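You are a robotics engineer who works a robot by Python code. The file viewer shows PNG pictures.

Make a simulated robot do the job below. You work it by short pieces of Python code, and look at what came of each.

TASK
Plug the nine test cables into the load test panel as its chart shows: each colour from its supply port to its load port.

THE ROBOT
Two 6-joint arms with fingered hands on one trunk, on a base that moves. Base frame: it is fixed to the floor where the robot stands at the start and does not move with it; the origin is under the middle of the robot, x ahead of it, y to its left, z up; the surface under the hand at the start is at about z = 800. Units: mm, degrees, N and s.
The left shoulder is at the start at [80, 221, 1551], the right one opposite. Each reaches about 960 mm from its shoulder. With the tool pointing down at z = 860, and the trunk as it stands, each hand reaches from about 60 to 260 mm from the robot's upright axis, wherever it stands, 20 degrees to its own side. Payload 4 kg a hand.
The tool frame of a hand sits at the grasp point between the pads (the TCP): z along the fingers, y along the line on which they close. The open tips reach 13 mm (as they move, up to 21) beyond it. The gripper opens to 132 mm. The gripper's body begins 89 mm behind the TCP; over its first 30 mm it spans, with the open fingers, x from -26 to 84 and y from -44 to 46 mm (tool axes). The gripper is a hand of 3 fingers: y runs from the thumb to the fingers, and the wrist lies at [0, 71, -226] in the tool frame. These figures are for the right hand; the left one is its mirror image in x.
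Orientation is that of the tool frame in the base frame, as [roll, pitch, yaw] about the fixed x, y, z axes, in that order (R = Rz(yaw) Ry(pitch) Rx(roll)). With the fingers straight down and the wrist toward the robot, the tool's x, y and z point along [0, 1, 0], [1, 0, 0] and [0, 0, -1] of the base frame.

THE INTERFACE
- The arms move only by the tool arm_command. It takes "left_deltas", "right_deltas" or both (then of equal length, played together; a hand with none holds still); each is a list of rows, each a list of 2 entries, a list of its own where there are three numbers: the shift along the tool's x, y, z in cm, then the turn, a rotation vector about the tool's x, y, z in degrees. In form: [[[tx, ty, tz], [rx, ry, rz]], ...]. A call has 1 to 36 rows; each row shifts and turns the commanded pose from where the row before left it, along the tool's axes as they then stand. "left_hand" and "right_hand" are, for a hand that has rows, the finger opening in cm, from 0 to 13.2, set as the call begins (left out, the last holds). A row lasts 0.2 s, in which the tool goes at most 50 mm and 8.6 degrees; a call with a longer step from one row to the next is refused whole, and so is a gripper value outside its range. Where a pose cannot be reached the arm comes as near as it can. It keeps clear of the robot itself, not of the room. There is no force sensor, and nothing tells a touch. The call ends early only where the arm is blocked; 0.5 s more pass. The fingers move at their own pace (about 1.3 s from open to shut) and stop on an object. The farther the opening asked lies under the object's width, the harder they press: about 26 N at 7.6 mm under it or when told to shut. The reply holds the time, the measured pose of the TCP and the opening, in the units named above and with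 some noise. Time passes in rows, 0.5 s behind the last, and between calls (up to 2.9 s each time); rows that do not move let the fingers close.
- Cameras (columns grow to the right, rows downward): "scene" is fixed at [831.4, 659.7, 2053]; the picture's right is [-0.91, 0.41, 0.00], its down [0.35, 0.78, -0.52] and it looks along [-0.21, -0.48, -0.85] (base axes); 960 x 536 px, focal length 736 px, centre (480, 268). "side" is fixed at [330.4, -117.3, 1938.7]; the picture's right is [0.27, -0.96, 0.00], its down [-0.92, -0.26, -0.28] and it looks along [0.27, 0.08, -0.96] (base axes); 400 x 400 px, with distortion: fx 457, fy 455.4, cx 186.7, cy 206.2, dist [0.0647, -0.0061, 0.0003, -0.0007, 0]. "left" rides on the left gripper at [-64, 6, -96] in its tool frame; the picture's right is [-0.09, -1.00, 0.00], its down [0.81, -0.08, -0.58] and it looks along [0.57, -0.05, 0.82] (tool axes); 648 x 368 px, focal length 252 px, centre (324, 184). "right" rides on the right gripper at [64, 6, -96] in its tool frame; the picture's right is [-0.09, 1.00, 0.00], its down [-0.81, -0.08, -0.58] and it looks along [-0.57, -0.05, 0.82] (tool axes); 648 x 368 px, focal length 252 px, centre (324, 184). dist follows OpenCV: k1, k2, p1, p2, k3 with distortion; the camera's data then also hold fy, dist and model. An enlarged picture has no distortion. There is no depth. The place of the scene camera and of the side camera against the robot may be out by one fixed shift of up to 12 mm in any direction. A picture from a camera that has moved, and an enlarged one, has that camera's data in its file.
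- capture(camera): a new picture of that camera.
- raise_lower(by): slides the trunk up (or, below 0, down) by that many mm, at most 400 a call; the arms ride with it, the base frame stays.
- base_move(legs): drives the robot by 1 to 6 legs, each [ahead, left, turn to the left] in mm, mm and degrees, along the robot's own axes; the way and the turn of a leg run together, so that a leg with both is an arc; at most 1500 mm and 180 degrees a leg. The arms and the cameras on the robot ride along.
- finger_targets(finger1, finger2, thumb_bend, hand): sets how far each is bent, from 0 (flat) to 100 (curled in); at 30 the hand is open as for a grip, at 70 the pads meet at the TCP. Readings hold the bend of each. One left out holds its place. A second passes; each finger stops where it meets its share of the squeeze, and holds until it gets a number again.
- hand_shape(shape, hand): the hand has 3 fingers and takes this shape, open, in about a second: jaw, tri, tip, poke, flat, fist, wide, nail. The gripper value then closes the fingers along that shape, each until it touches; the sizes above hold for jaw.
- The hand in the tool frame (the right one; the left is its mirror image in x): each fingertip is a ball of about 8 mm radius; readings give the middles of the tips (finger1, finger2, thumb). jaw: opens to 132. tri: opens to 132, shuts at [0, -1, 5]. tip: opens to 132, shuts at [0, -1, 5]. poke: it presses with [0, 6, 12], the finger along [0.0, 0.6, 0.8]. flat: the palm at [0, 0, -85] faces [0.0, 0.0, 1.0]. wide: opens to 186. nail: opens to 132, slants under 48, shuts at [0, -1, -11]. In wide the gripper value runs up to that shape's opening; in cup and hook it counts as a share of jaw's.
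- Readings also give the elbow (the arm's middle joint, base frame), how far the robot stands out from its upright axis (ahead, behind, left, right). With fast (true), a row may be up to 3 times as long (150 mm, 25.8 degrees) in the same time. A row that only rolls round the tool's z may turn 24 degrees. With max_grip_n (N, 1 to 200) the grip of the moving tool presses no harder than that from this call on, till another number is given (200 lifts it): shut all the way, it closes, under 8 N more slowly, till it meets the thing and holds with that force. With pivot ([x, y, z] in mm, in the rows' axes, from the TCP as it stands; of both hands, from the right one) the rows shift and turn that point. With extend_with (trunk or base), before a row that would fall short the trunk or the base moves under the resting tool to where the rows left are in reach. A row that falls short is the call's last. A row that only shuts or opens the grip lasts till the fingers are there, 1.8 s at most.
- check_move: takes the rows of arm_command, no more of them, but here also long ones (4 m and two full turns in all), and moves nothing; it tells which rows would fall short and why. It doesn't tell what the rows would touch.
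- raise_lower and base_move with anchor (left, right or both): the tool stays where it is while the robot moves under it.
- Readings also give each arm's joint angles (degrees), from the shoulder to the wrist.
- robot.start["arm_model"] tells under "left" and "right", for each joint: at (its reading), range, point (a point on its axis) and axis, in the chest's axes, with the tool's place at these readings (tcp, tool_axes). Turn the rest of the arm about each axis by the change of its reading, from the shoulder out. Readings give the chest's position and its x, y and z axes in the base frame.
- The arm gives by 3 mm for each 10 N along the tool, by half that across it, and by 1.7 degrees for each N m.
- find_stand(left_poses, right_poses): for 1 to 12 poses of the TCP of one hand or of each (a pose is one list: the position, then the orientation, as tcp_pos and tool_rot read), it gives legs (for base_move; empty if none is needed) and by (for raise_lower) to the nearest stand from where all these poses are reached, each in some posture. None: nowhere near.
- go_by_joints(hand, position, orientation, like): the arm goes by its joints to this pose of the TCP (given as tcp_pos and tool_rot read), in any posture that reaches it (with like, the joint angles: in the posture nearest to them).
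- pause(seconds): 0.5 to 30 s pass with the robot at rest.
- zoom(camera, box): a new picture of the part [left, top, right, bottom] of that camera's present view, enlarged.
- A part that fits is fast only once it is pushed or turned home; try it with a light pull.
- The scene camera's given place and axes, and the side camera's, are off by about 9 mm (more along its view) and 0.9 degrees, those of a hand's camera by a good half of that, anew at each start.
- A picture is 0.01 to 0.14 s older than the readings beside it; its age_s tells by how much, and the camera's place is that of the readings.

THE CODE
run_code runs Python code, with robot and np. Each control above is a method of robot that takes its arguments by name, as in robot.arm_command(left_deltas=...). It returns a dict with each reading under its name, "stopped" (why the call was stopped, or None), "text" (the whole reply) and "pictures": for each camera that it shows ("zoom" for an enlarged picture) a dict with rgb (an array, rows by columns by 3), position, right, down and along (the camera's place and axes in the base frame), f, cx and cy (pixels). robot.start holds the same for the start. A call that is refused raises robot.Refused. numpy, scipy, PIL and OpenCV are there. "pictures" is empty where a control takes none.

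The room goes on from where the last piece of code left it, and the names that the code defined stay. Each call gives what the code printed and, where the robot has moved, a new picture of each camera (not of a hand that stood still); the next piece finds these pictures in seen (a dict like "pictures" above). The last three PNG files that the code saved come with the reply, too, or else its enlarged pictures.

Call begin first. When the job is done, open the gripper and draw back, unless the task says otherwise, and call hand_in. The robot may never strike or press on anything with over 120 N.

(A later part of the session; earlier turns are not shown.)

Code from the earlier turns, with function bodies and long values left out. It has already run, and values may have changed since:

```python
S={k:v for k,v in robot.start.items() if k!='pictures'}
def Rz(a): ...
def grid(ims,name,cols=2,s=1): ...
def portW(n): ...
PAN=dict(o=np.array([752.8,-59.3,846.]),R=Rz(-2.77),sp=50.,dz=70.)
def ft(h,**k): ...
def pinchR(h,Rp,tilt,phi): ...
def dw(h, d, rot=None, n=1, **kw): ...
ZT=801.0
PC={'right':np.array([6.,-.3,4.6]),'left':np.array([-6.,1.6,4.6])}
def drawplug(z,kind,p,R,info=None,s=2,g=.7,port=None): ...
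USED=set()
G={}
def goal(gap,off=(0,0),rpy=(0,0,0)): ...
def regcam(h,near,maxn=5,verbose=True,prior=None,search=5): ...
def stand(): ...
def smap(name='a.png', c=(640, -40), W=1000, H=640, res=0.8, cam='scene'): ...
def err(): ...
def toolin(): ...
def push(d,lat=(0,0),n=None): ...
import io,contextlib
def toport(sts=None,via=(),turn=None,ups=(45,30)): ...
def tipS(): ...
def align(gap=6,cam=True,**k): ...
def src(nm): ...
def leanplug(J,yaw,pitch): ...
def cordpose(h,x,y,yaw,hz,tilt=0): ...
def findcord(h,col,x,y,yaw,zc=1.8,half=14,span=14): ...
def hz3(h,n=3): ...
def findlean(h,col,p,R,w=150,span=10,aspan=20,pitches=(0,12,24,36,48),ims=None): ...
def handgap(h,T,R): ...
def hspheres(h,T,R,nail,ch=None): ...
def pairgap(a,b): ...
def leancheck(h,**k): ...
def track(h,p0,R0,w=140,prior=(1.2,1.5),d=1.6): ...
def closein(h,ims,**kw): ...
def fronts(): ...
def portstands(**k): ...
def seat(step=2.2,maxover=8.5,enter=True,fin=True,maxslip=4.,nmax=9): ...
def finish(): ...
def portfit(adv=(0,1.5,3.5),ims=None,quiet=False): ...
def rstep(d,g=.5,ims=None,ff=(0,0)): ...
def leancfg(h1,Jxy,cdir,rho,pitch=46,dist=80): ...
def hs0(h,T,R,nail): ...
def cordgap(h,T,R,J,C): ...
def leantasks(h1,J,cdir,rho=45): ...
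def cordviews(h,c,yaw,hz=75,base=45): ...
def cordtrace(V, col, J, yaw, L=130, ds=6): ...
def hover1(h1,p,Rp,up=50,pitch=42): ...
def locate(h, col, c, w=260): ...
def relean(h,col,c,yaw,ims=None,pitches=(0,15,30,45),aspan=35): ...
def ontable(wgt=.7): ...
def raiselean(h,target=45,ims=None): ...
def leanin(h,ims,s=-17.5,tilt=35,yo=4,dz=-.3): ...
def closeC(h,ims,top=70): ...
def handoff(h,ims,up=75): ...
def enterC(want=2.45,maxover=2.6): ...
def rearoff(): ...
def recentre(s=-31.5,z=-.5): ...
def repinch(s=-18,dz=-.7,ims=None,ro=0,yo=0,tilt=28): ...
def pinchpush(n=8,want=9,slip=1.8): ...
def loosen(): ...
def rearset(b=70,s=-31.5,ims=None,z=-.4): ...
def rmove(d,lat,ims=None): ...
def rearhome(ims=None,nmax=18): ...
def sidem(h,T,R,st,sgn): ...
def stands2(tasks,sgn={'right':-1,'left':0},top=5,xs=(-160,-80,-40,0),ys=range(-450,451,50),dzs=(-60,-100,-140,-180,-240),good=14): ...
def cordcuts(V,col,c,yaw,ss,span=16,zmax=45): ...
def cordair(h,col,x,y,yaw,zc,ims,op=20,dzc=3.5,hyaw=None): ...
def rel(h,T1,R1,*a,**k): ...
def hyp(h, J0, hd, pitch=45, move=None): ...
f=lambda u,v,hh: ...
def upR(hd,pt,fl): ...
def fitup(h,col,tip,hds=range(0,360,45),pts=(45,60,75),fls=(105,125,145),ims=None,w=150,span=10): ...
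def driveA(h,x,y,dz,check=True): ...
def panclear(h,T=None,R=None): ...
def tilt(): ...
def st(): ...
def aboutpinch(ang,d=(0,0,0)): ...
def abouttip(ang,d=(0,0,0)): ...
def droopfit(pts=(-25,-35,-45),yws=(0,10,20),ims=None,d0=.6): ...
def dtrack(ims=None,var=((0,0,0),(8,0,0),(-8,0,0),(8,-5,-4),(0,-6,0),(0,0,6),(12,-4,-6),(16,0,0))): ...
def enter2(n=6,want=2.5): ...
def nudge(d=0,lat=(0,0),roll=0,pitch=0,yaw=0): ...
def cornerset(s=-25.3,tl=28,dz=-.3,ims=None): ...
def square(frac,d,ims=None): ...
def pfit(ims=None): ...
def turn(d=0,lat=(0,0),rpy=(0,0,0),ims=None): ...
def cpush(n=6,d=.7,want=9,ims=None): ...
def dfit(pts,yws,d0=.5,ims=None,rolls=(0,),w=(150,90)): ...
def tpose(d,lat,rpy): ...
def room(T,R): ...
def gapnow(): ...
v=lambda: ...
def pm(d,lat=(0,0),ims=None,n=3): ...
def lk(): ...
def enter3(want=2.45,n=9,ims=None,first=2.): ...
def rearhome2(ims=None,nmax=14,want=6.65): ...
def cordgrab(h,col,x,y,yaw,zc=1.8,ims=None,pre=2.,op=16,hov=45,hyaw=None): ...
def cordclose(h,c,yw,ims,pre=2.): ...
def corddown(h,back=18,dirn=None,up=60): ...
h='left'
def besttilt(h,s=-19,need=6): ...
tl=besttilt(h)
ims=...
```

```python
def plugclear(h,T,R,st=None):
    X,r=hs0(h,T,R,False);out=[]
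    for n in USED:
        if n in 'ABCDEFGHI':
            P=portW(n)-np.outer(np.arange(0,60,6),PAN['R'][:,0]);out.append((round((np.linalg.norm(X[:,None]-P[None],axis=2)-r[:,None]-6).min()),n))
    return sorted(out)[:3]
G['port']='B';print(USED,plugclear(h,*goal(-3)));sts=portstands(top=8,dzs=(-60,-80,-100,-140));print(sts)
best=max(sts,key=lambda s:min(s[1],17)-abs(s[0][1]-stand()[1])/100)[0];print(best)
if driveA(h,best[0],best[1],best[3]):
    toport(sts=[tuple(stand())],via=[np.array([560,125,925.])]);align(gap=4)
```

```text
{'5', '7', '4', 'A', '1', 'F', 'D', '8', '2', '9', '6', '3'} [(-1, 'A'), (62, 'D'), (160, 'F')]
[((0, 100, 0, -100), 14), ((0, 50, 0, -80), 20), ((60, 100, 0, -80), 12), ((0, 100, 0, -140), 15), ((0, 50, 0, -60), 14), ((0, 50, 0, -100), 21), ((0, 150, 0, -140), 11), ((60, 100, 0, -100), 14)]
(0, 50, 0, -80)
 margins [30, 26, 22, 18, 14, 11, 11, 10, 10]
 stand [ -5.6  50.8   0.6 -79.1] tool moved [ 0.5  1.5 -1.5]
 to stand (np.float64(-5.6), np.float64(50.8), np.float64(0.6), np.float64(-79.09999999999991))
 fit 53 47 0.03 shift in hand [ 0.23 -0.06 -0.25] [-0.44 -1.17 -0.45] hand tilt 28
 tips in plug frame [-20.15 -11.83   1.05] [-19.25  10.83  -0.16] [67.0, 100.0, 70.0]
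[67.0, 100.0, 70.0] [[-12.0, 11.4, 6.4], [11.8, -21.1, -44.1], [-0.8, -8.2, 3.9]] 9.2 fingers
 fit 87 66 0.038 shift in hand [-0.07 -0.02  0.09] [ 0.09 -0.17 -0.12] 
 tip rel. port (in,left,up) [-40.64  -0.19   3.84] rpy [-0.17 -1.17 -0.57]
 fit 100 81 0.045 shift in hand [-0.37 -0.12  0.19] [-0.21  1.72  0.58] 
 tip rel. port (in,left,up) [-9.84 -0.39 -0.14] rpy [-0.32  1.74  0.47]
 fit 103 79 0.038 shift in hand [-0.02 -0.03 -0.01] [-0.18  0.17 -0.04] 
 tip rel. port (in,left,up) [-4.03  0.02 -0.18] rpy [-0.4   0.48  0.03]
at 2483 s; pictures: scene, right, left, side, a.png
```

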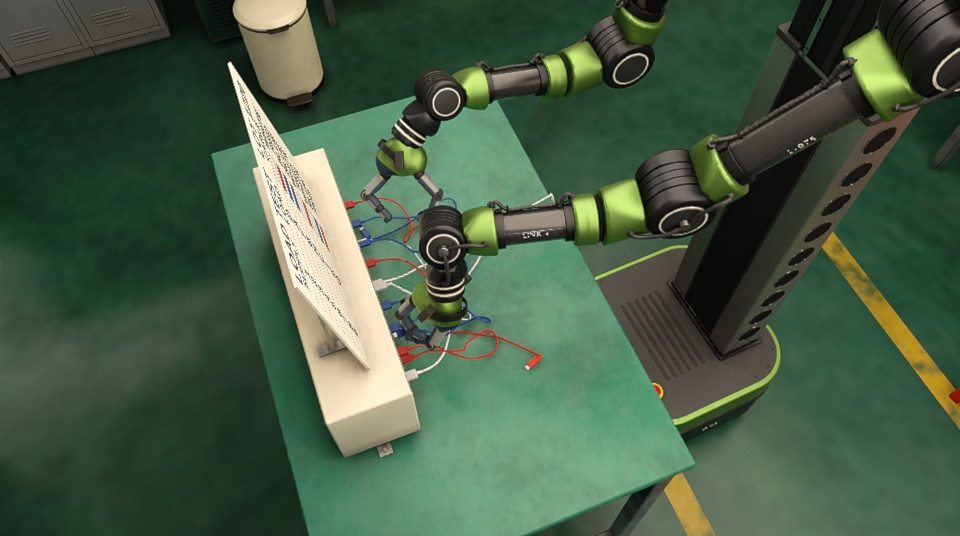

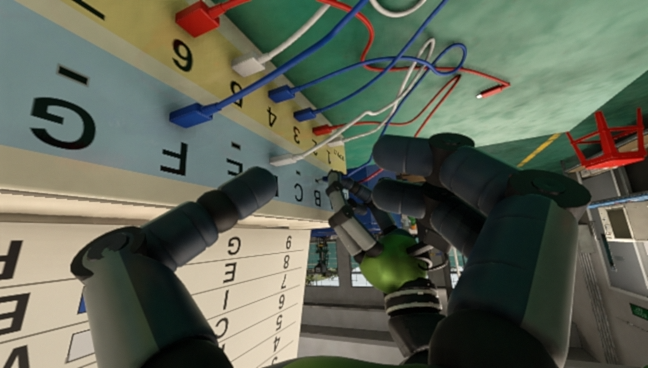

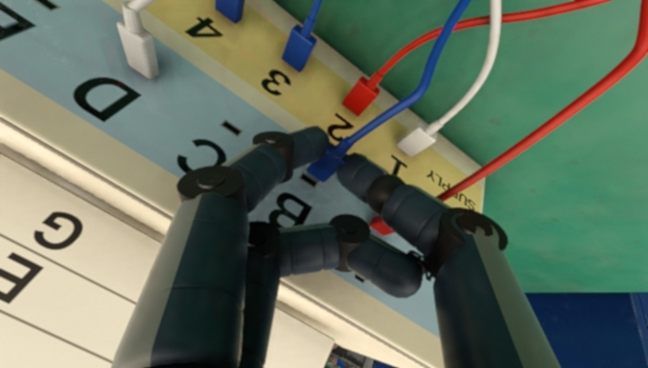

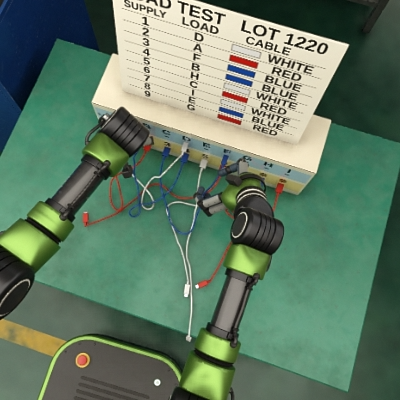

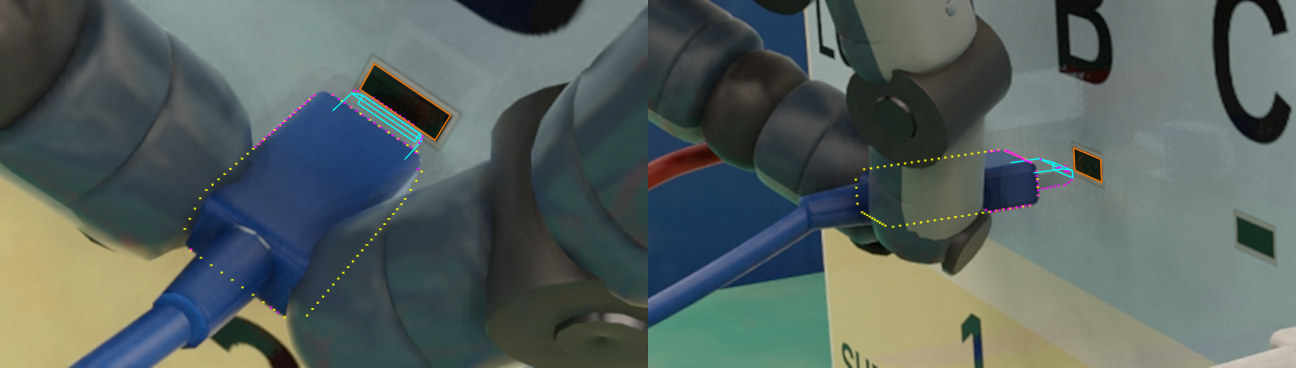

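```python
def plugclear(h,T,R):
    X,r=hs0(h,T,R,False);out=[];s=np.arange(0,61,4.)
    for n in USED:
        if n in 'ABCDEFGHI':
            P=portW(n)-np.outer(s,PAN['R'][:,0])-np.outer(np.maximum(0,s-36)*.3,[0,0,1]);rr=np.where(s<=24,5,np.where(s<=36,2.7,1.7));D=np.linalg.norm(X[:,None]-P[None],axis=2)-r[:,None]-rr;i,j=np.unravel_index(D.argmin(),D.shape);out.append((round(D.min()),n,int(i),float(s[j])))
    return sorted(out)[:2]
print(plugclear(h,*goal(-3)))
def enter4(ims=None,want=2.45):
    h=G['h'];e,a=err();push(-1.-e[0],(-e[1],-e[2]),n=3);e,a=lk()
    for k in range(3):
        if np.abs(e[1:]).max()<.35 or e[0]>-.3: break
        push(.25,(-e[1]*.9,-e[2]*.9),n=2);e,a=lk()
    if np.abs(e[1:]).max()>.6 or np.abs(a).max()>3: print('not lined up');return False
    G['t0']=toolin();G['cum']=0;G['lat']=np.zeros(2);G['over']=0;s0=tipS()[:,0].mean()
    for k in range(13):
        e,a=err();d=2.5 if k==0 else (1. if G['over']<3 else .7)
        lat=np.array([np.clip(a[2]*.1,-.4,.4)*(abs(a[2])>2.5),np.clip(-a[1]*.12,-.5,.5)*(abs(a[1])>1.5)]);lat=np.clip(G['lat']+lat,-1.5,1.5)-G['lat']
        ro=np.clip(-a[0]*.25,-1.3,1.3)*(abs(a[0])>2.5);G['cum']+=d;G['lat']=G['lat']+lat
        b=io.StringIO()
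        with contextlib.redirect_stdout(b): e,a=turn(d,lat,(ro,0,0))
        G['over']=G['cum']-(toolin()-G['t0'])[0];t=tipS().mean(0)
        print(' cum %.1f over %.1f'%(G['cum'],G['over']),'tip',np.round(e,2),'rpy',np.round(a,1),'pinch',np.round(t,1),S[h+'_grip_width'],'inl',G['inf']['inl'])
        if e[0]>want or t[0]>-13 or np.abs(a[1:]).max()>6 or G['over']>5 or S[h+'_grip_width']<7.6 or abs(t[2])>2.4 or G['inf']['inl']<28 or panclear(h)[0]<1.5: break
    if ims is not None: ims+=[drawplug(z,'C',G['p'],G['R'],G['inf'],s=1) for z in G['zs']]
    return e[0]>want-.1 and np.abs(a[1:]).max()<6 and G['inf']['inl']>=28
def letgo(ims=None):
    h=G['h'];push(-max(0,G['over']-1),-G['lat']*.5,n=2);ft(h,finger1=66,thumb_bend=67);ft(h,finger1=65,thumb_bend=65);dfit((-2,-8,-15),(-4,1,6),2.3,ims,w=(116,72));e,a=err()
    return e[0]>2 and np.abs(a[1:]).max()<8
ims=[];ok=enter4(ims);print(ok)
if ok: ok=letgo(ims);print(ok)
grid(ims,'a.png',2)
```

```text
[(2, 'A', 11, 36.0), (63, 'D', 1, 24.0)]
 tip [-1.2  -0.17  0.33] rpy [-0.9 -3.  -0.9] tilt 26.3 pinch [-19.3  -0.4   0.4] 9.2 clear (np.float64(15.9), 5)
not lined up
False
Traceback (most recent call last):
  File "code383", line 31, in <module>
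    grid(ims,'a.png',2)
    ~~~~^^^^^^^^^^^^^^^
  File "code9", line 10, in grid
    a=np.vstack([np.hstack(ims[i:i+cols]) for i in range(0,len(ims),cols)])
ValueError: need at least one array to concatenate
at 2484 s; pictures: scene, side, a.png
```

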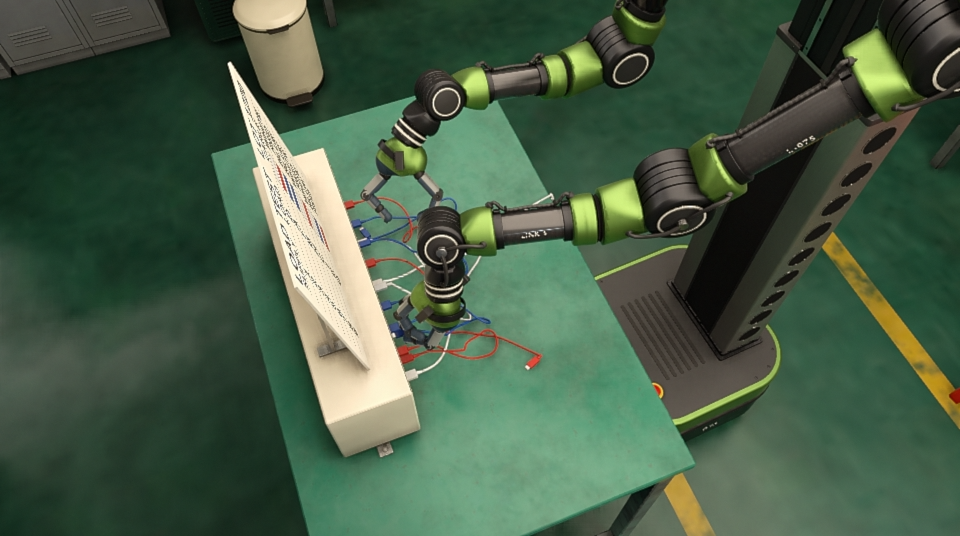

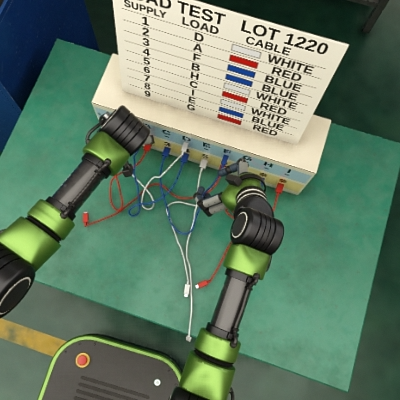

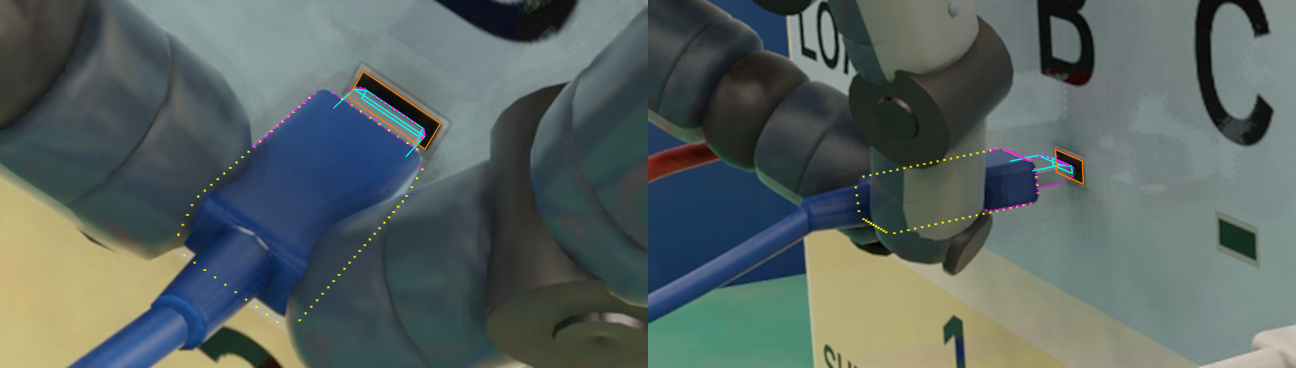

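```python
_grid0=grid
def grid(ims,*a,**k):
    if len(ims): return _grid0(ims,*a,**k)
def enter4(ims=None,want=2.45):
    h=G['h'];e,a=err()
    if e[0]<-1.8: push(-1.-e[0],(-e[1],-e[2]),n=3)
    e,a=lk()
    for k in range(3):
        if np.abs(e[1:]).max()<.35 or e[0]>-.3: break
        push(.25,(-e[1]*.9,-e[2]*.9),n=2);e,a=lk()
    if np.abs(e[1:]).max()>.6 or np.abs(a).max()>4: print('not lined up');return False
    G['t0']=toolin();G['cum']=0;G['lat']=np.zeros(2);G['over']=0
    return pushon(ims,want,2.5)
def pushon(ims=None,want=2.45,first=.7,n=13):
    h=G['h']
    for k in range(n):
        e,a=err();d=first if k==0 else (1. if G['over']<3 else .7)
        lat=np.array([np.clip(a[2]*.1,-.4,.4)*(abs(a[2])>2.5),np.clip(-a[1]*.12,-.5,.5)*(abs(a[1])>1.5)])*(k>0);lat=np.clip(G['lat']+lat,-1.5,1.5)-G['lat']
        ro=np.clip(-a[0]*.25,-1.3,1.3)*(abs(a[0])>2.5);G['cum']+=d;G['lat']=G['lat']+lat
        b=io.StringIO()
        with contextlib.redirect_stdout(b): e,a=turn(d,lat,(ro,0,0))
        G['over']=G['cum']-(toolin()-G['t0'])[0];t=tipS().mean(0)
        print(' cum %.1f over %.1f'%(G['cum'],G['over']),'tip',np.round(e,2),'rpy',np.round(a,1),'pinch',np.round(t,1),S[h+'_grip_width'],'inl',G['inf']['inl'])
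        if e[0]>want or t[0]>-13 or np.abs(a[1:]).max()>6 or G['over']>5 or S[h+'_grip_width']<7.6 or abs(t[2])>2.4 or G['inf']['inl']<28 or panclear(h)[0]<1.5: break
    if ims is not None: ims+=[drawplug(z,'C',G['p'],G['R'],G['inf'],s=1) for z in G['zs']]
    return e[0]>want-.1 and np.abs(a[1:]).max()<6 and G['inf']['inl']>=28
def letgo(ims=None,th=66):
    h=G['h'];push(-max(0,G['over']-1),-G['lat']*.5,n=2);ft(h,finger1=66,thumb_bend=67);ft(h,finger1=65,thumb_bend=th);dfit((-2,-8,-15),(-4,1,6),2.3,ims,w=(116,72));e,a=err()
    return e[0]>2 and np.abs(a[1:]).max()<8
ims=[];ok=enter4(ims);print(ok)
if ok: ok=letgo(ims,67);print(ok)
grid(ims,'a.png',2)
```

```text
tip [-1.2  -0.16  0.34] rpy [-0.8 -3.1 -0.9] tilt 26.2 pinch [-19.3  -0.5   0.4] 9.2 clear (np.float64(15.9), 5)
 cum 2.5 over 0.8 tip [ 0.08 -0.09 -0.02] rpy [-0.7 -0.4  0.1] pinch [-18.9  -0.3  -0.4] 8.9 inl 67
 cum 3.5 over -0.4 tip [ 0.83  0.07 -0.27] rpy [-13.9  -1.9  -5. ] pinch [-17.4  -0.6  -1. ] 10.3 inl 64
 cum 4.5 over 0.3 tip [0.72 0.14 0.05] rpy [ 3.8  3.2 -0.4] pinch [-17.2  -0.8  -0.7] 9.3 inl 63
 cum 5.5 over 0.4 tip [ 1.45  0.12 -0.53] rpy [-14.2  -1.7  -3.4] pinch [-16.6  -0.1  -0.1] 9.1 inl 53
 cum 6.5 over 1.0 tip [ 1.17 -0.39 -0.16] rpy [-5.8 -1.3 -4.9] pinch [-15.8  -0.2  -1.2] 9.6 inl 53
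 cum 7.5 over 1.5 tip [ 1.11 -0.47 -0.11] rpy [ 1.6  1.8 -3.2] pinch [-15.8  -0.3  -1.3] 8.9 inl 50
 cum 8.5 over 2.2 tip [ 1.05 -0.12 -0.08] rpy [ 3.6 -0.7  0.3] pinch [-15.4  -0.   -1.5] 8.9 inl 49
 cum 9.5 over 2.8 tip [ 1.21 -0.1  -0.09] rpy [ 3.2  0.1 -0.5] pinch [-15.2  -0.1  -1.5] 8.9 inl 49
 cum 10.5 over 2.8 tip [ 2.12 -0.54 -0.22] rpy [ 0.5 -0.1 -2.8] pinch [-15.2  -1.   -0.4] 8.9 inl 49
 cum 11.5 over 3.7 tip [ 2.21 -0.55 -0.21] rpy [ 0.1 -0.2 -2.8] pinch [-15.1  -1.   -0.4] 8.9 inl 50
 cum 12.2 over 3.7 tip [ 2.68 -0.53 -0.25] rpy [ 0.2 -0.3 -2.8] pinch [-14.9  -1.1  -0.3] 8.9 inl 47
True
 inl 48 tip [ 2.92 -0.24 -0.33] rpy [ 0.7  0.4 -2.7] tips [[-12.6, -17.2, 3.0], [-15.6, 15.0, -1.9]]
True
at 2496 s; pictures: scene, left, side, a.png
```

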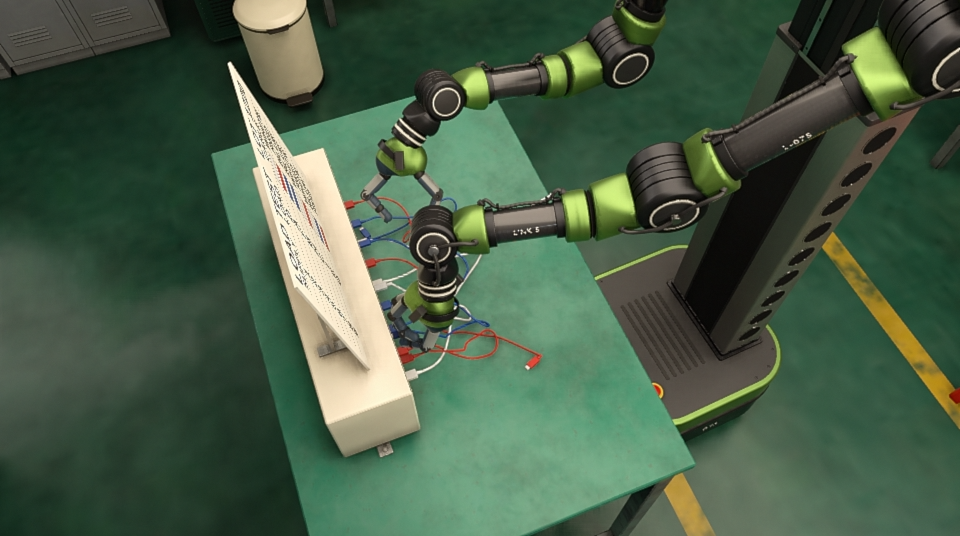

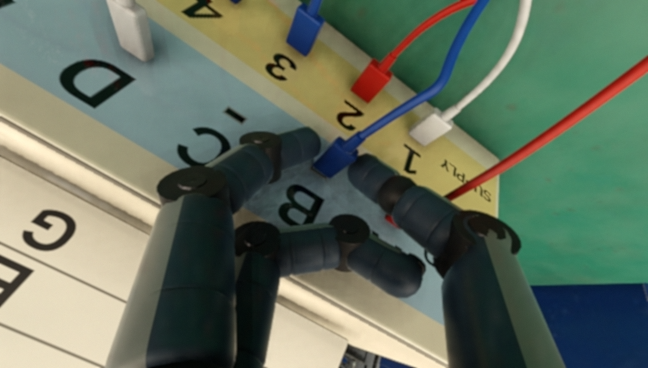

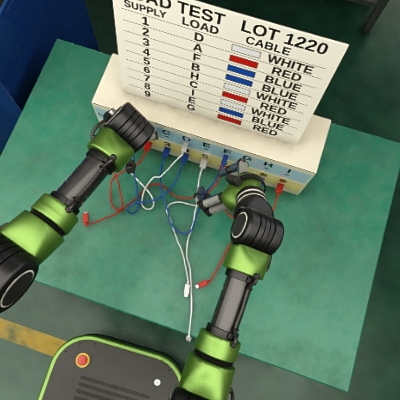

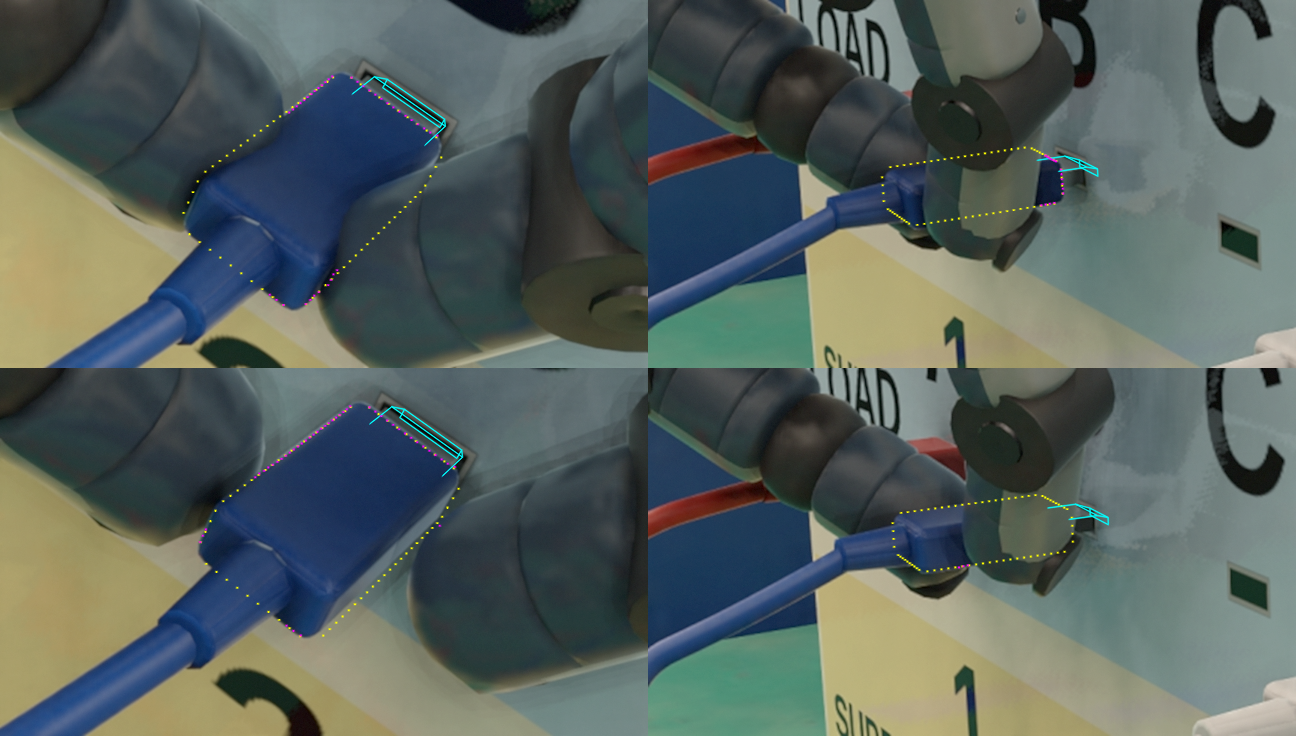

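```python
def finish(ims,tries=3):
    h=G['h'];t=tipS().mean(0);push(-4,(-t[1],0),n=2);portfit(adv=(0,),quiet=True)
    for k in range(tries):
        rearset();e,a=err()
        if e[0]<1.9 or np.abs(a[1:]).max()>9: ims+=[drawplug(z,'C',G['p'],G['R'],G['inf'],s=1) for z in G['zs']];return False
        ok=rearhome2(None,nmax=16);e,a=err()
        if ok: ims+=rearoff();return True
        if e[0]<4.3 or G['inf']['inl']<35: ims+=[drawplug(z,'C',G['p'],G['R'],G['inf'],s=1) for z in G['zs']];return False
        push(-G['over']-.5,-G['lat']*.6,n=3);ft(h,finger1=66,thumb_bend=67);portfit(adv=(0,))
    return False
_reg0=regcam
def regcam(*a,**k):
    b=io.StringIO()
    with contextlib.redirect_stdout(b): r=_reg0(*a,**k)
    s=b.getvalue()
    if 'res' in s and float(s.split('res')[-1].split()[0])>8: print(s,end='')
    return r
ims=[];print(finish(ims));grid(ims,'a.png',2)
```

```text
inl 105 tip [ 2.65 -0.17  0.1 ] rpy [ 0.6 -0.5 -2.2] tips [[-28.9, -13.3, -2.9], [-32.8, 12.6, -1.6]]
 inl 111 tip [ 2.71 -0.16  0.11] rpy [ 0.6 -0.8 -2.5] tips [[-29.6, -12.4, 0.0], [-33.7, 13.4, 1.4]]
 inl 109 tip [ 2.66 -0.19  0.09] rpy [ 0.5 -0.7 -2.2] tips [[-30.1, -12.6, -1.3], [-34.0, 13.2, 0.0]]
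 inl 113 tip [ 2.67 -0.19  0.14] rpy [ 0.6 -0.9 -3.1] tips [[-31.9, -10.3, -0.5], [-32.3, 10.2, 0.8]]
[70.0, 100.0, 70.0] [[-12.1, 7.7, 5.2], [11.8, -21.1, -44.1], [0.5, -8.5, 4.1]] 5.6 fingers
d 1.3 lat [-0.9 -0.5] depth 2.64 rpy [ 0.9 -2.9 -2.1] tips [-30.5  -0.4   1.7] inl 112 over 0.4 gap 6.2
d 1.3 lat [-0.6 -0.8] depth 2.56 rpy [ 0.6 -4.3 -0.6] tips [-30.   -0.6   0.9] inl 107 over 0.4 gap 5.4
d 1.3 lat [ 0.  -0.8] depth 2.54 rpy [ 0.3 -8.1 -1.4] tips [-29.8  -0.6   2.1] inl 104 over 1.3 gap 5.6
d 1.3 lat [-0.4 -0.8] depth 2.54 rpy [-0.2 -9.5 -2.1] tips [-27.5  -2.6   3.1] inl 94 over 1.3 gap 9.5
False
at 2507 s; pictures: scene, left, side, a.png
```

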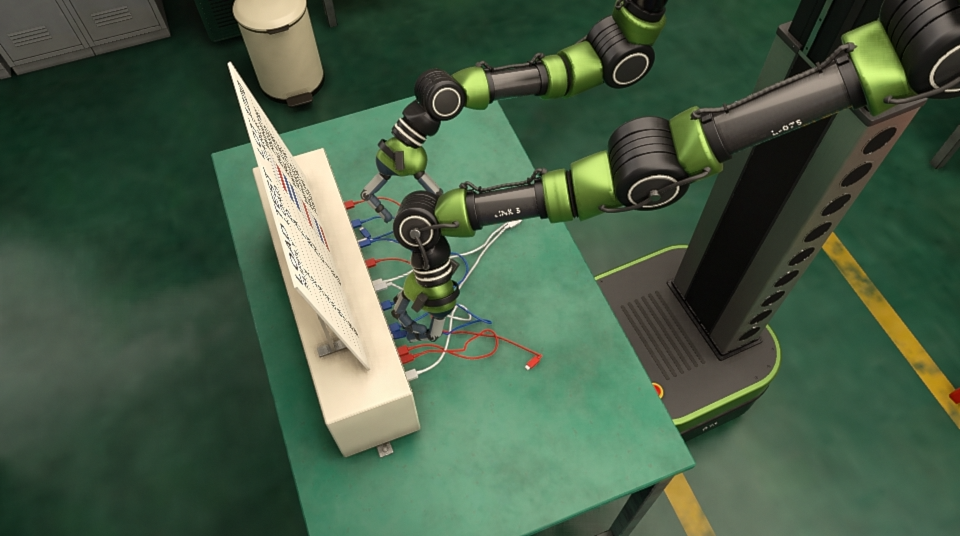

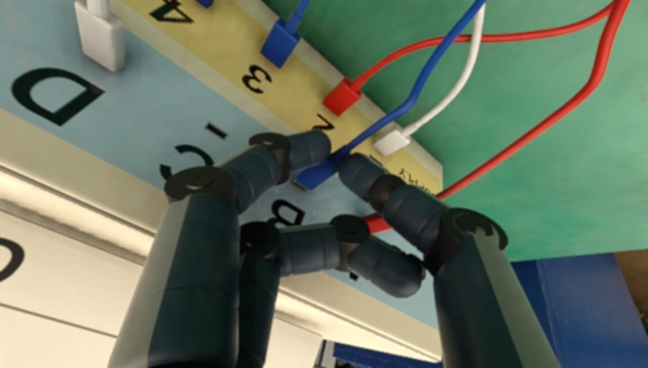

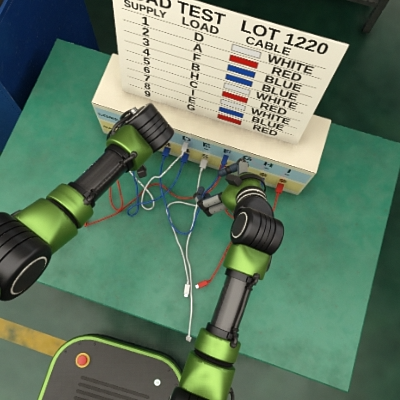

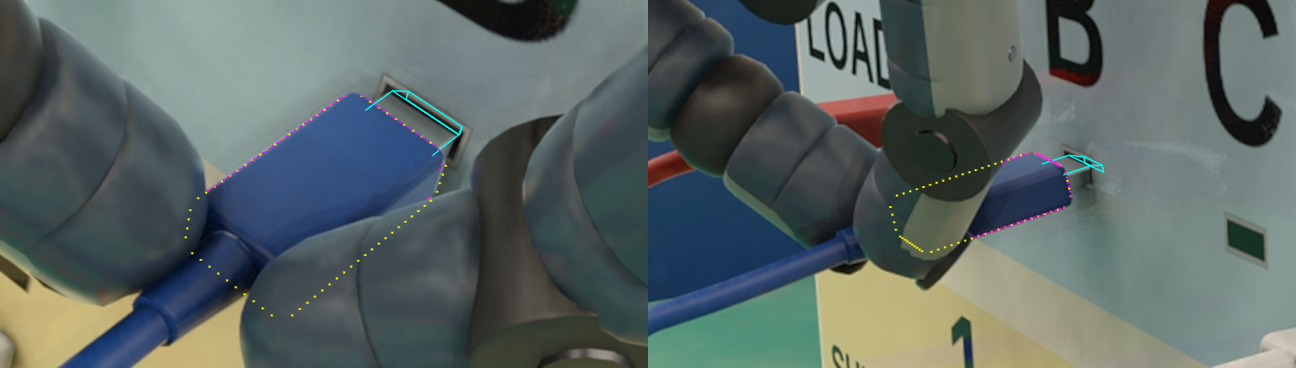

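```python
push(-1.5,(.8,.5),n=2);ft(h,finger1=66,thumb_bend=67);ims=[];dfit((-3,-8,-13),(-4,0),2.4,ims,w=(116,72));grid(ims,'a.png',2)
```

```text
inl 96 tip [ 2.55 -0.1  -0.04] rpy [ 0.9 -7.4 -1.6] tips [[-24.6, -17.2, 2.3], [-32.0, 13.3, 2.2]]
at 2510 s; pictures: scene, left, side, a.png
```

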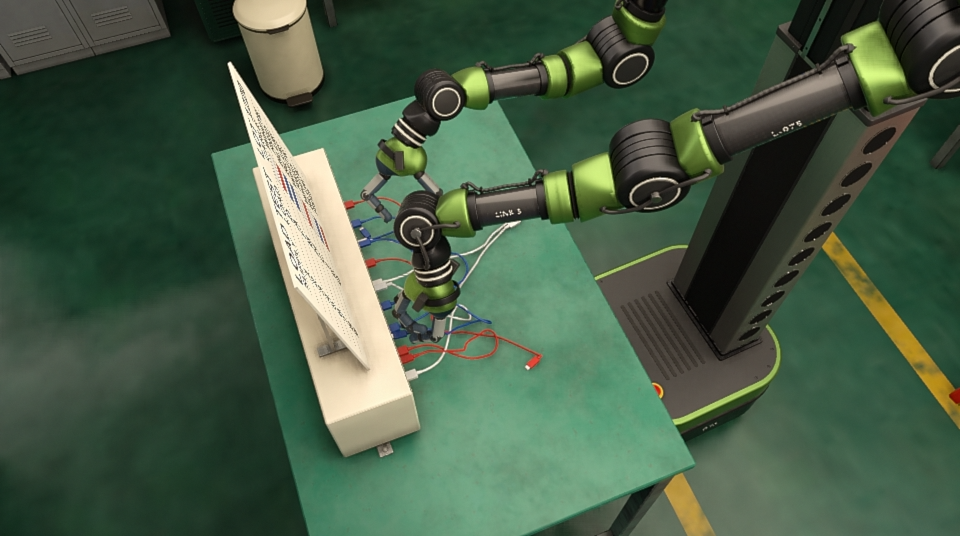

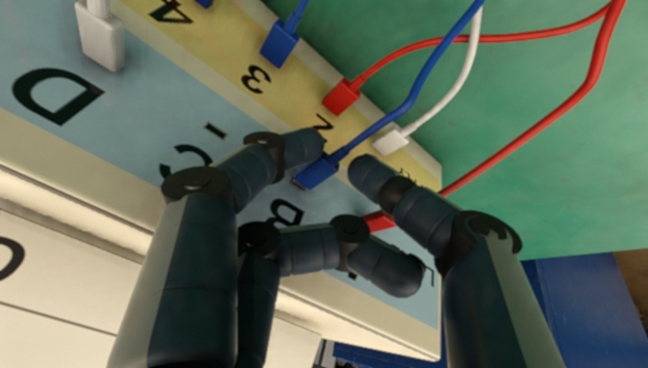

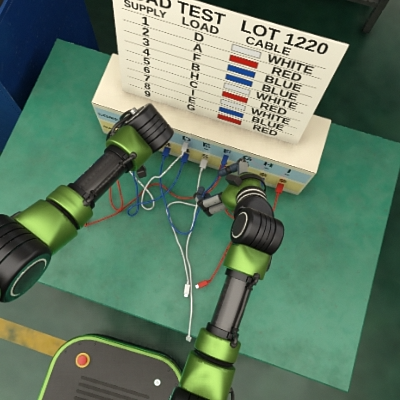

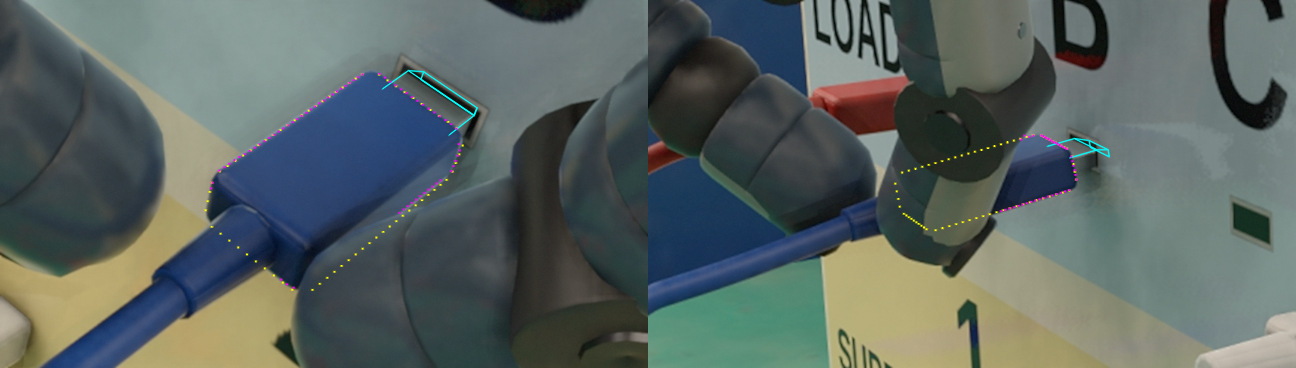

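```python
def rearhome2(ims=None,nmax=14,want=6.65):
    done=0;was=False
    for k in range(nmax):
        e,a=err();t=tipS().mean(0);loaded=was or (t[0]>-29.7 and G['over']>1.2);was=loaded
        if not loaded:
            lat=(np.clip(a[2]*.3*(abs(a[2])>1.2)*(e[0]<4.5)-t[1]*.5*(e[0]>4.5),-1.2,1.2),np.clip(-a[1]*.12,0,.8)+.1 if e[0]<4.5 else np.clip(-.4-t[2],-.5,.5));d=np.clip(-28.6-t[0]+.8,1.2,2.6)
        else: lat=(np.clip(a[2]*.13,-.8,.8)*(abs(a[2])>1.8),np.clip(-a[1]*.16,-.8,1.2)*(abs(a[1])>1.2)+.1);d=.8 if np.abs(a[1:]).max()<4 else .3
        e,a=rmove(d,lat);t=tipS().mean(0)
        if e[0]>want:
            done+=1
            if done>=3 or (done==2 and G['over']>4.5): break
        if np.abs(a[1:]).max()>10 or G['over']>8 or abs(t[2])>2.6 or abs(t[1])>3.8 or G['inf']['inl']<35 or t[0]>-25.8: break
    if ims is not None: ims+=[drawplug(z,'C',G['p'],G['R'],G['inf'],s=1) for z in G['zs']]
    return done>=1 and e[0]>want
def rearset(b=70,s=-31.,ims=None,z=-1.3):
    h=G['h'];R=pinchR(h,PAN['R'],25,34);c=G['p']+G['R']@[s,0,z]
    rel(h,c-R@PC[h],R,step=3,astep=2.5);ft(h,finger1=68,thumb_bend=68);portfit(adv=(0,),quiet=True)
    for k in range(4):
        t=tipS().mean(0)
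        if abs(t[1])<.8 and abs(t[2]-z)<.6 and abs(t[0]-s)<1.3: break
        push(s-t[0],(-t[1]*.8,(z-t[2])*.6),n=2);portfit(adv=(0,),quiet=True)
    for bb in range(69,b+1): ft(h,finger1=bb,thumb_bend=bb)
    portfit(adv=(0,),ims=ims);G['t0']=toolin();G['cum']=0;G['lat']=np.zeros(2);G['over']=0
ims=[];print(finish(ims));grid(ims,'a.png',2)
```

```text
inl 102 tip [ 2.52 -0.28  0.13] rpy [-0.3 -8.2 -3.5] tips [[-30.9, -10.6, -2.3], [-32.5, 10.3, -0.5]]
d 2.6 lat [-1.   0.9] depth 2.46 rpy [ 0.9 -7.2 -1.2] tips [-29.6   0.2  -2.8] inl 96 over 0.6 gap 5.8
False
at 2516 s; pictures: scene, left, side, a.png
```

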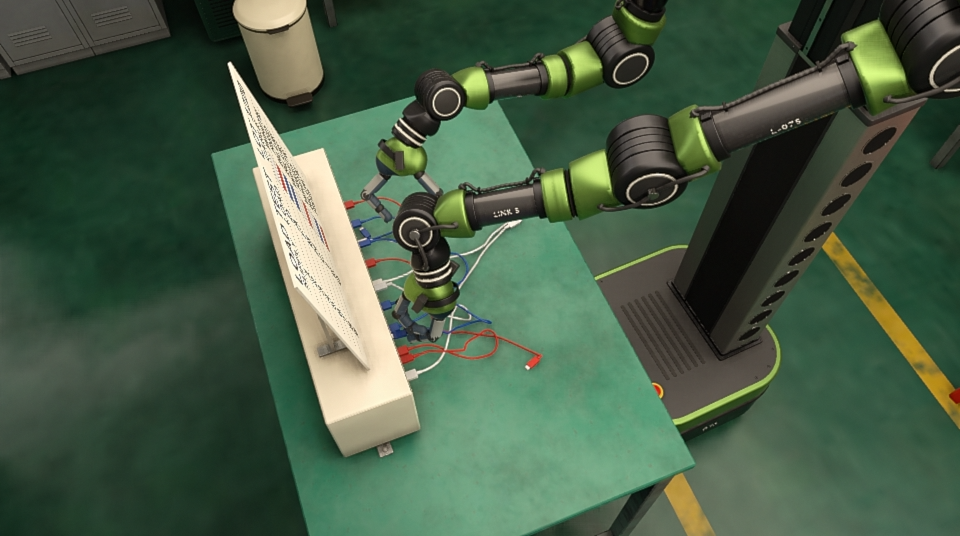

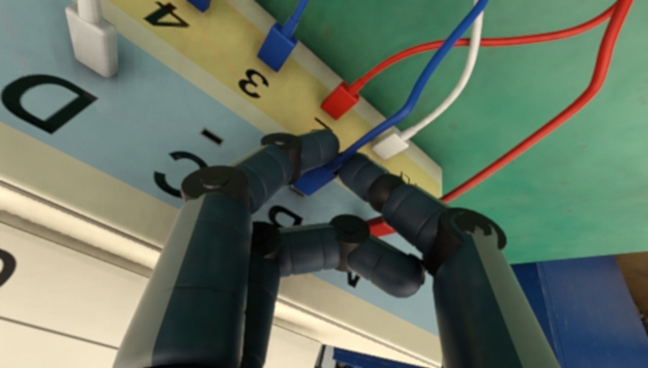

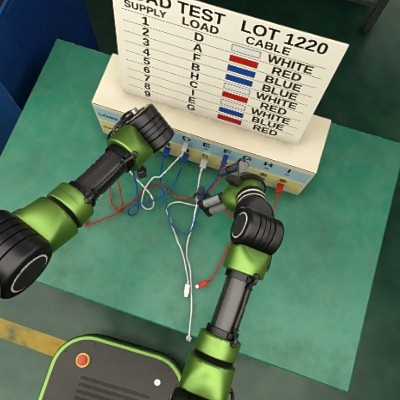

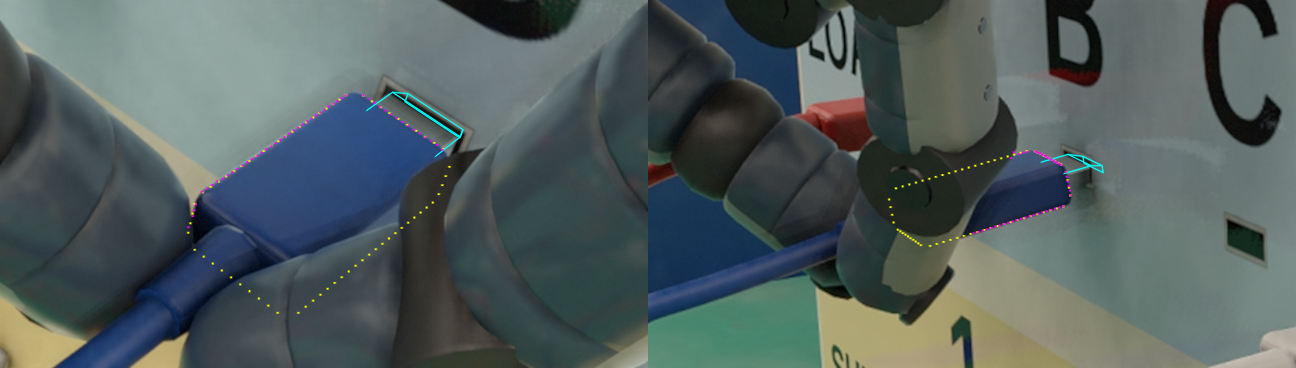

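```python
ims=[]
e,a=rmove(0.2,(0,1.3))
e,a=rmove(0.2,(0,1.0),ims=ims)
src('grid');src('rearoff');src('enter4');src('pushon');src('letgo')
```

```text
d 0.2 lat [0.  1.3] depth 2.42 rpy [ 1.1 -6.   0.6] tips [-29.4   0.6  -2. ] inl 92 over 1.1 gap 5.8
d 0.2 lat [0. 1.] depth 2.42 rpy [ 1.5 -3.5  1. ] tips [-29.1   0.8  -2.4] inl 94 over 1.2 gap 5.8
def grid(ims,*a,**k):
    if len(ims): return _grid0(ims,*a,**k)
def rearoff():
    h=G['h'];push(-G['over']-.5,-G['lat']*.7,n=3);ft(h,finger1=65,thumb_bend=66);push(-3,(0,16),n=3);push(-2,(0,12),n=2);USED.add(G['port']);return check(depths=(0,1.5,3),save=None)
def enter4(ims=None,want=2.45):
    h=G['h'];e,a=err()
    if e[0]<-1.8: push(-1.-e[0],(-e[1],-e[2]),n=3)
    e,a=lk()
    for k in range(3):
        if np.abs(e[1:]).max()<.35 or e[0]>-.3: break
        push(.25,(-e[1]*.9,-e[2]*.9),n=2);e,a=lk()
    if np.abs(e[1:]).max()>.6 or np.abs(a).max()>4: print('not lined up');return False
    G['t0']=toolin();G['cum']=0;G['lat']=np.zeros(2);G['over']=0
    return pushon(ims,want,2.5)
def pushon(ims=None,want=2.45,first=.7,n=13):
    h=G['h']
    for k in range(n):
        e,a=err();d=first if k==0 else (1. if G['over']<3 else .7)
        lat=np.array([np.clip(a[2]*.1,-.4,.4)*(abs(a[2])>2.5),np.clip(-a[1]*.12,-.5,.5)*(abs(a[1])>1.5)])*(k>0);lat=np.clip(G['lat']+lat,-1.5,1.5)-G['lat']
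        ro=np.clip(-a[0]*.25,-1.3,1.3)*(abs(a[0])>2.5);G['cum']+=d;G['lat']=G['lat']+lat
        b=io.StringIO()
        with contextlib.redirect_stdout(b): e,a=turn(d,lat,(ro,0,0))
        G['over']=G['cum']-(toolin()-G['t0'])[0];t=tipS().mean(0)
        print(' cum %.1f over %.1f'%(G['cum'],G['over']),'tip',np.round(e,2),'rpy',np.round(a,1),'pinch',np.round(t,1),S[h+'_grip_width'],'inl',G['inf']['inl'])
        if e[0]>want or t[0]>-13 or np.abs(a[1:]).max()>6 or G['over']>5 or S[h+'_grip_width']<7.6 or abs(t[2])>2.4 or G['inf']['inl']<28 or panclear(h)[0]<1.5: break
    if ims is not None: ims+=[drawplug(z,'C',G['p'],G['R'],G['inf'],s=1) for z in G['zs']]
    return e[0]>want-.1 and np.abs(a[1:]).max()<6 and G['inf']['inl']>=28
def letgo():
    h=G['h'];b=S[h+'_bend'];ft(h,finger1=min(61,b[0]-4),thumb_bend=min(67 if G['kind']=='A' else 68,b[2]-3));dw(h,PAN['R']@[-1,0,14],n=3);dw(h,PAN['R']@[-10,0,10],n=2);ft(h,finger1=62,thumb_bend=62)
at 2518 s; pictures: scene, side, 10204_zoom.png, 10205_zoom.png, 10206_zoom.png
```

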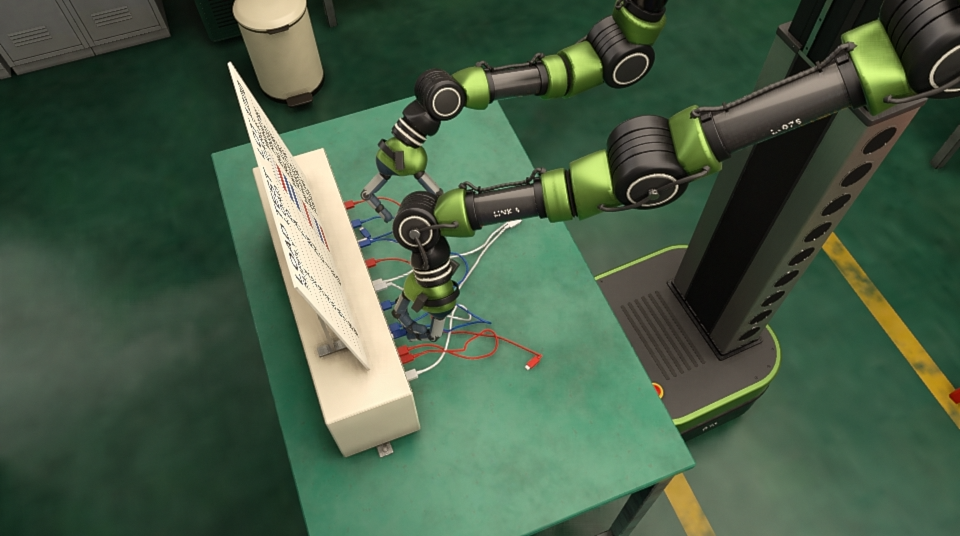

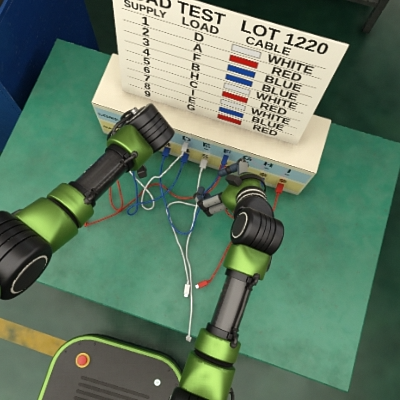

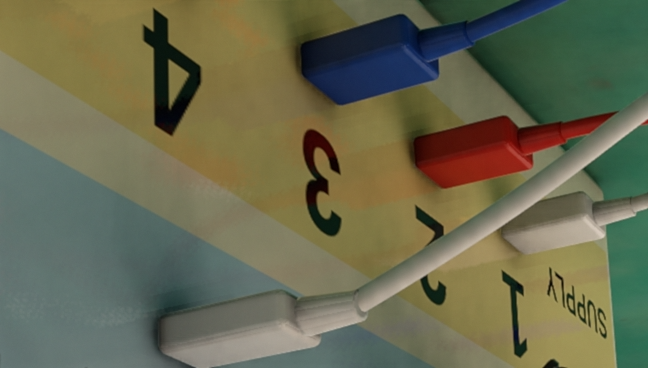

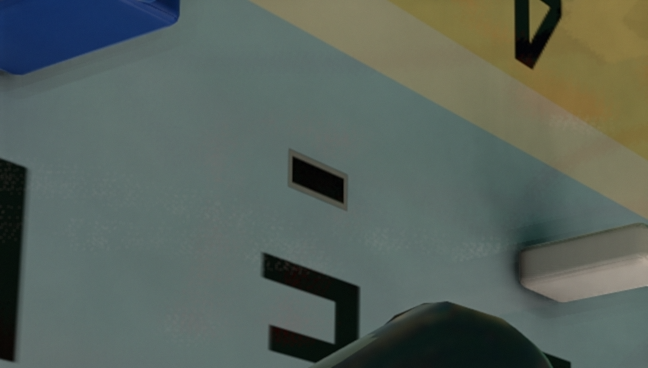

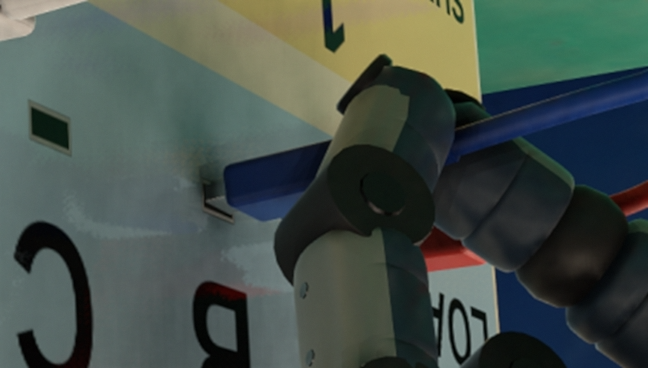

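```python
ims=[]
e,a=rmove(0.2,(0,.9))
for k in range(12):
    lat=(np.clip(a[2]*.13,-.8,.8)*(abs(a[2])>1.8),np.clip(-a[1]*.16,-.8,1.2)*(abs(a[1])>1.2)+.1)
    e,a=rmove(.8 if np.abs(a[1:]).max()<4 else .3,lat);t=tipS().mean(0)
    if e[0]>6.65 or np.abs(a[1:]).max()>8 or G['over']>7 or abs(t[2])>3.2 or abs(t[1])>3.8 or G['inf']['inl']<35 or t[0]>-26.3: break
ims+=[drawplug(z,'C',G['p'],G['R'],G['inf'],s=1) for z in G['zs']]
grid(ims,'a.png')
```

```text
d 0.2 lat [0.  0.9] depth 2.54 rpy [ 1.7 -1.8  1.2] tips [-29.2   0.7  -2.3] inl 93 over 1.5 gap 5.8
d 0.8 lat [0.  0.4] depth 2.54 rpy [ 1.6 -1.6  0.4] tips [-29.2   0.7  -2.3] inl 96 over 2.2 gap 5.7
d 0.8 lat [0.  0.4] depth 2.75 rpy [-2.2 -3.1 -2.5] tips [-29.1   0.8  -2.1] inl 90 over 2.4 gap 5.4
d 0.8 lat [-0.3  0.6] depth 2.68 rpy [-0.  -2.9 -0.8] tips [-28.3  -0.3  -2.2] inl 96 over 3.4 gap 5.3
d 0.8 lat [-0.   0.6] depth 2.74 rpy [ 0.4 -1.1 -0.9] tips [-28.1  -0.4  -2.2] inl 95 over 4.0 gap 5.3
d 0.8 lat [-0.   0.1] depth 2.99 rpy [ 2.   1.7 -0.2] tips [-28.1  -0.4  -2.8] inl 83 over 4.1 gap 5.3
d 0.8 lat [-0.  -0.2] depth 3.28 rpy [1.9 1.2 0.6] tips [-28.3   0.3  -2.8] inl 84 over 4.8 gap 5.3
d 0.8 lat [ 0.  -0.1] depth 3.32 rpy [ 2.1 -0.9  0.2] tips [-28.2   0.2  -2.5] inl 81 over 5.4 gap 5.4
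d 0.8 lat [0.  0.1] depth 6.33 rpy [-1.1 -0.2 -1.5] tips [-27.3  -0.   -2.8] inl 79 over 2.6 gap 5.8
d 0.8 lat [-0.   0.1] depth 6.45 rpy [ 2.2 -1.2  0.8] tips [-27.9   0.4  -2.9] inl 91 over 4.0 gap 5.7
d 0.8 lat [0.  0.3] depth 6.58 rpy [ 2.2 -1.5  1. ] tips [-27.8   0.4  -3. ] inl 80 over 4.5 gap 5.7
d 0.8 lat [0.  0.3] depth 6.61 rpy [1.5 0.5 0.9] tips [-27.6   0.3  -2.6] inl 84 over 4.0 gap 6.0
d 0.8 lat [0.  0.1] depth 6.78 rpy [ 1.  -0.4  1.4] tips [-27.4   0.4  -3.1] inl 55 over 5.7 gap 6.1
at 2529 s; pictures: scene, left, side, a.png
```

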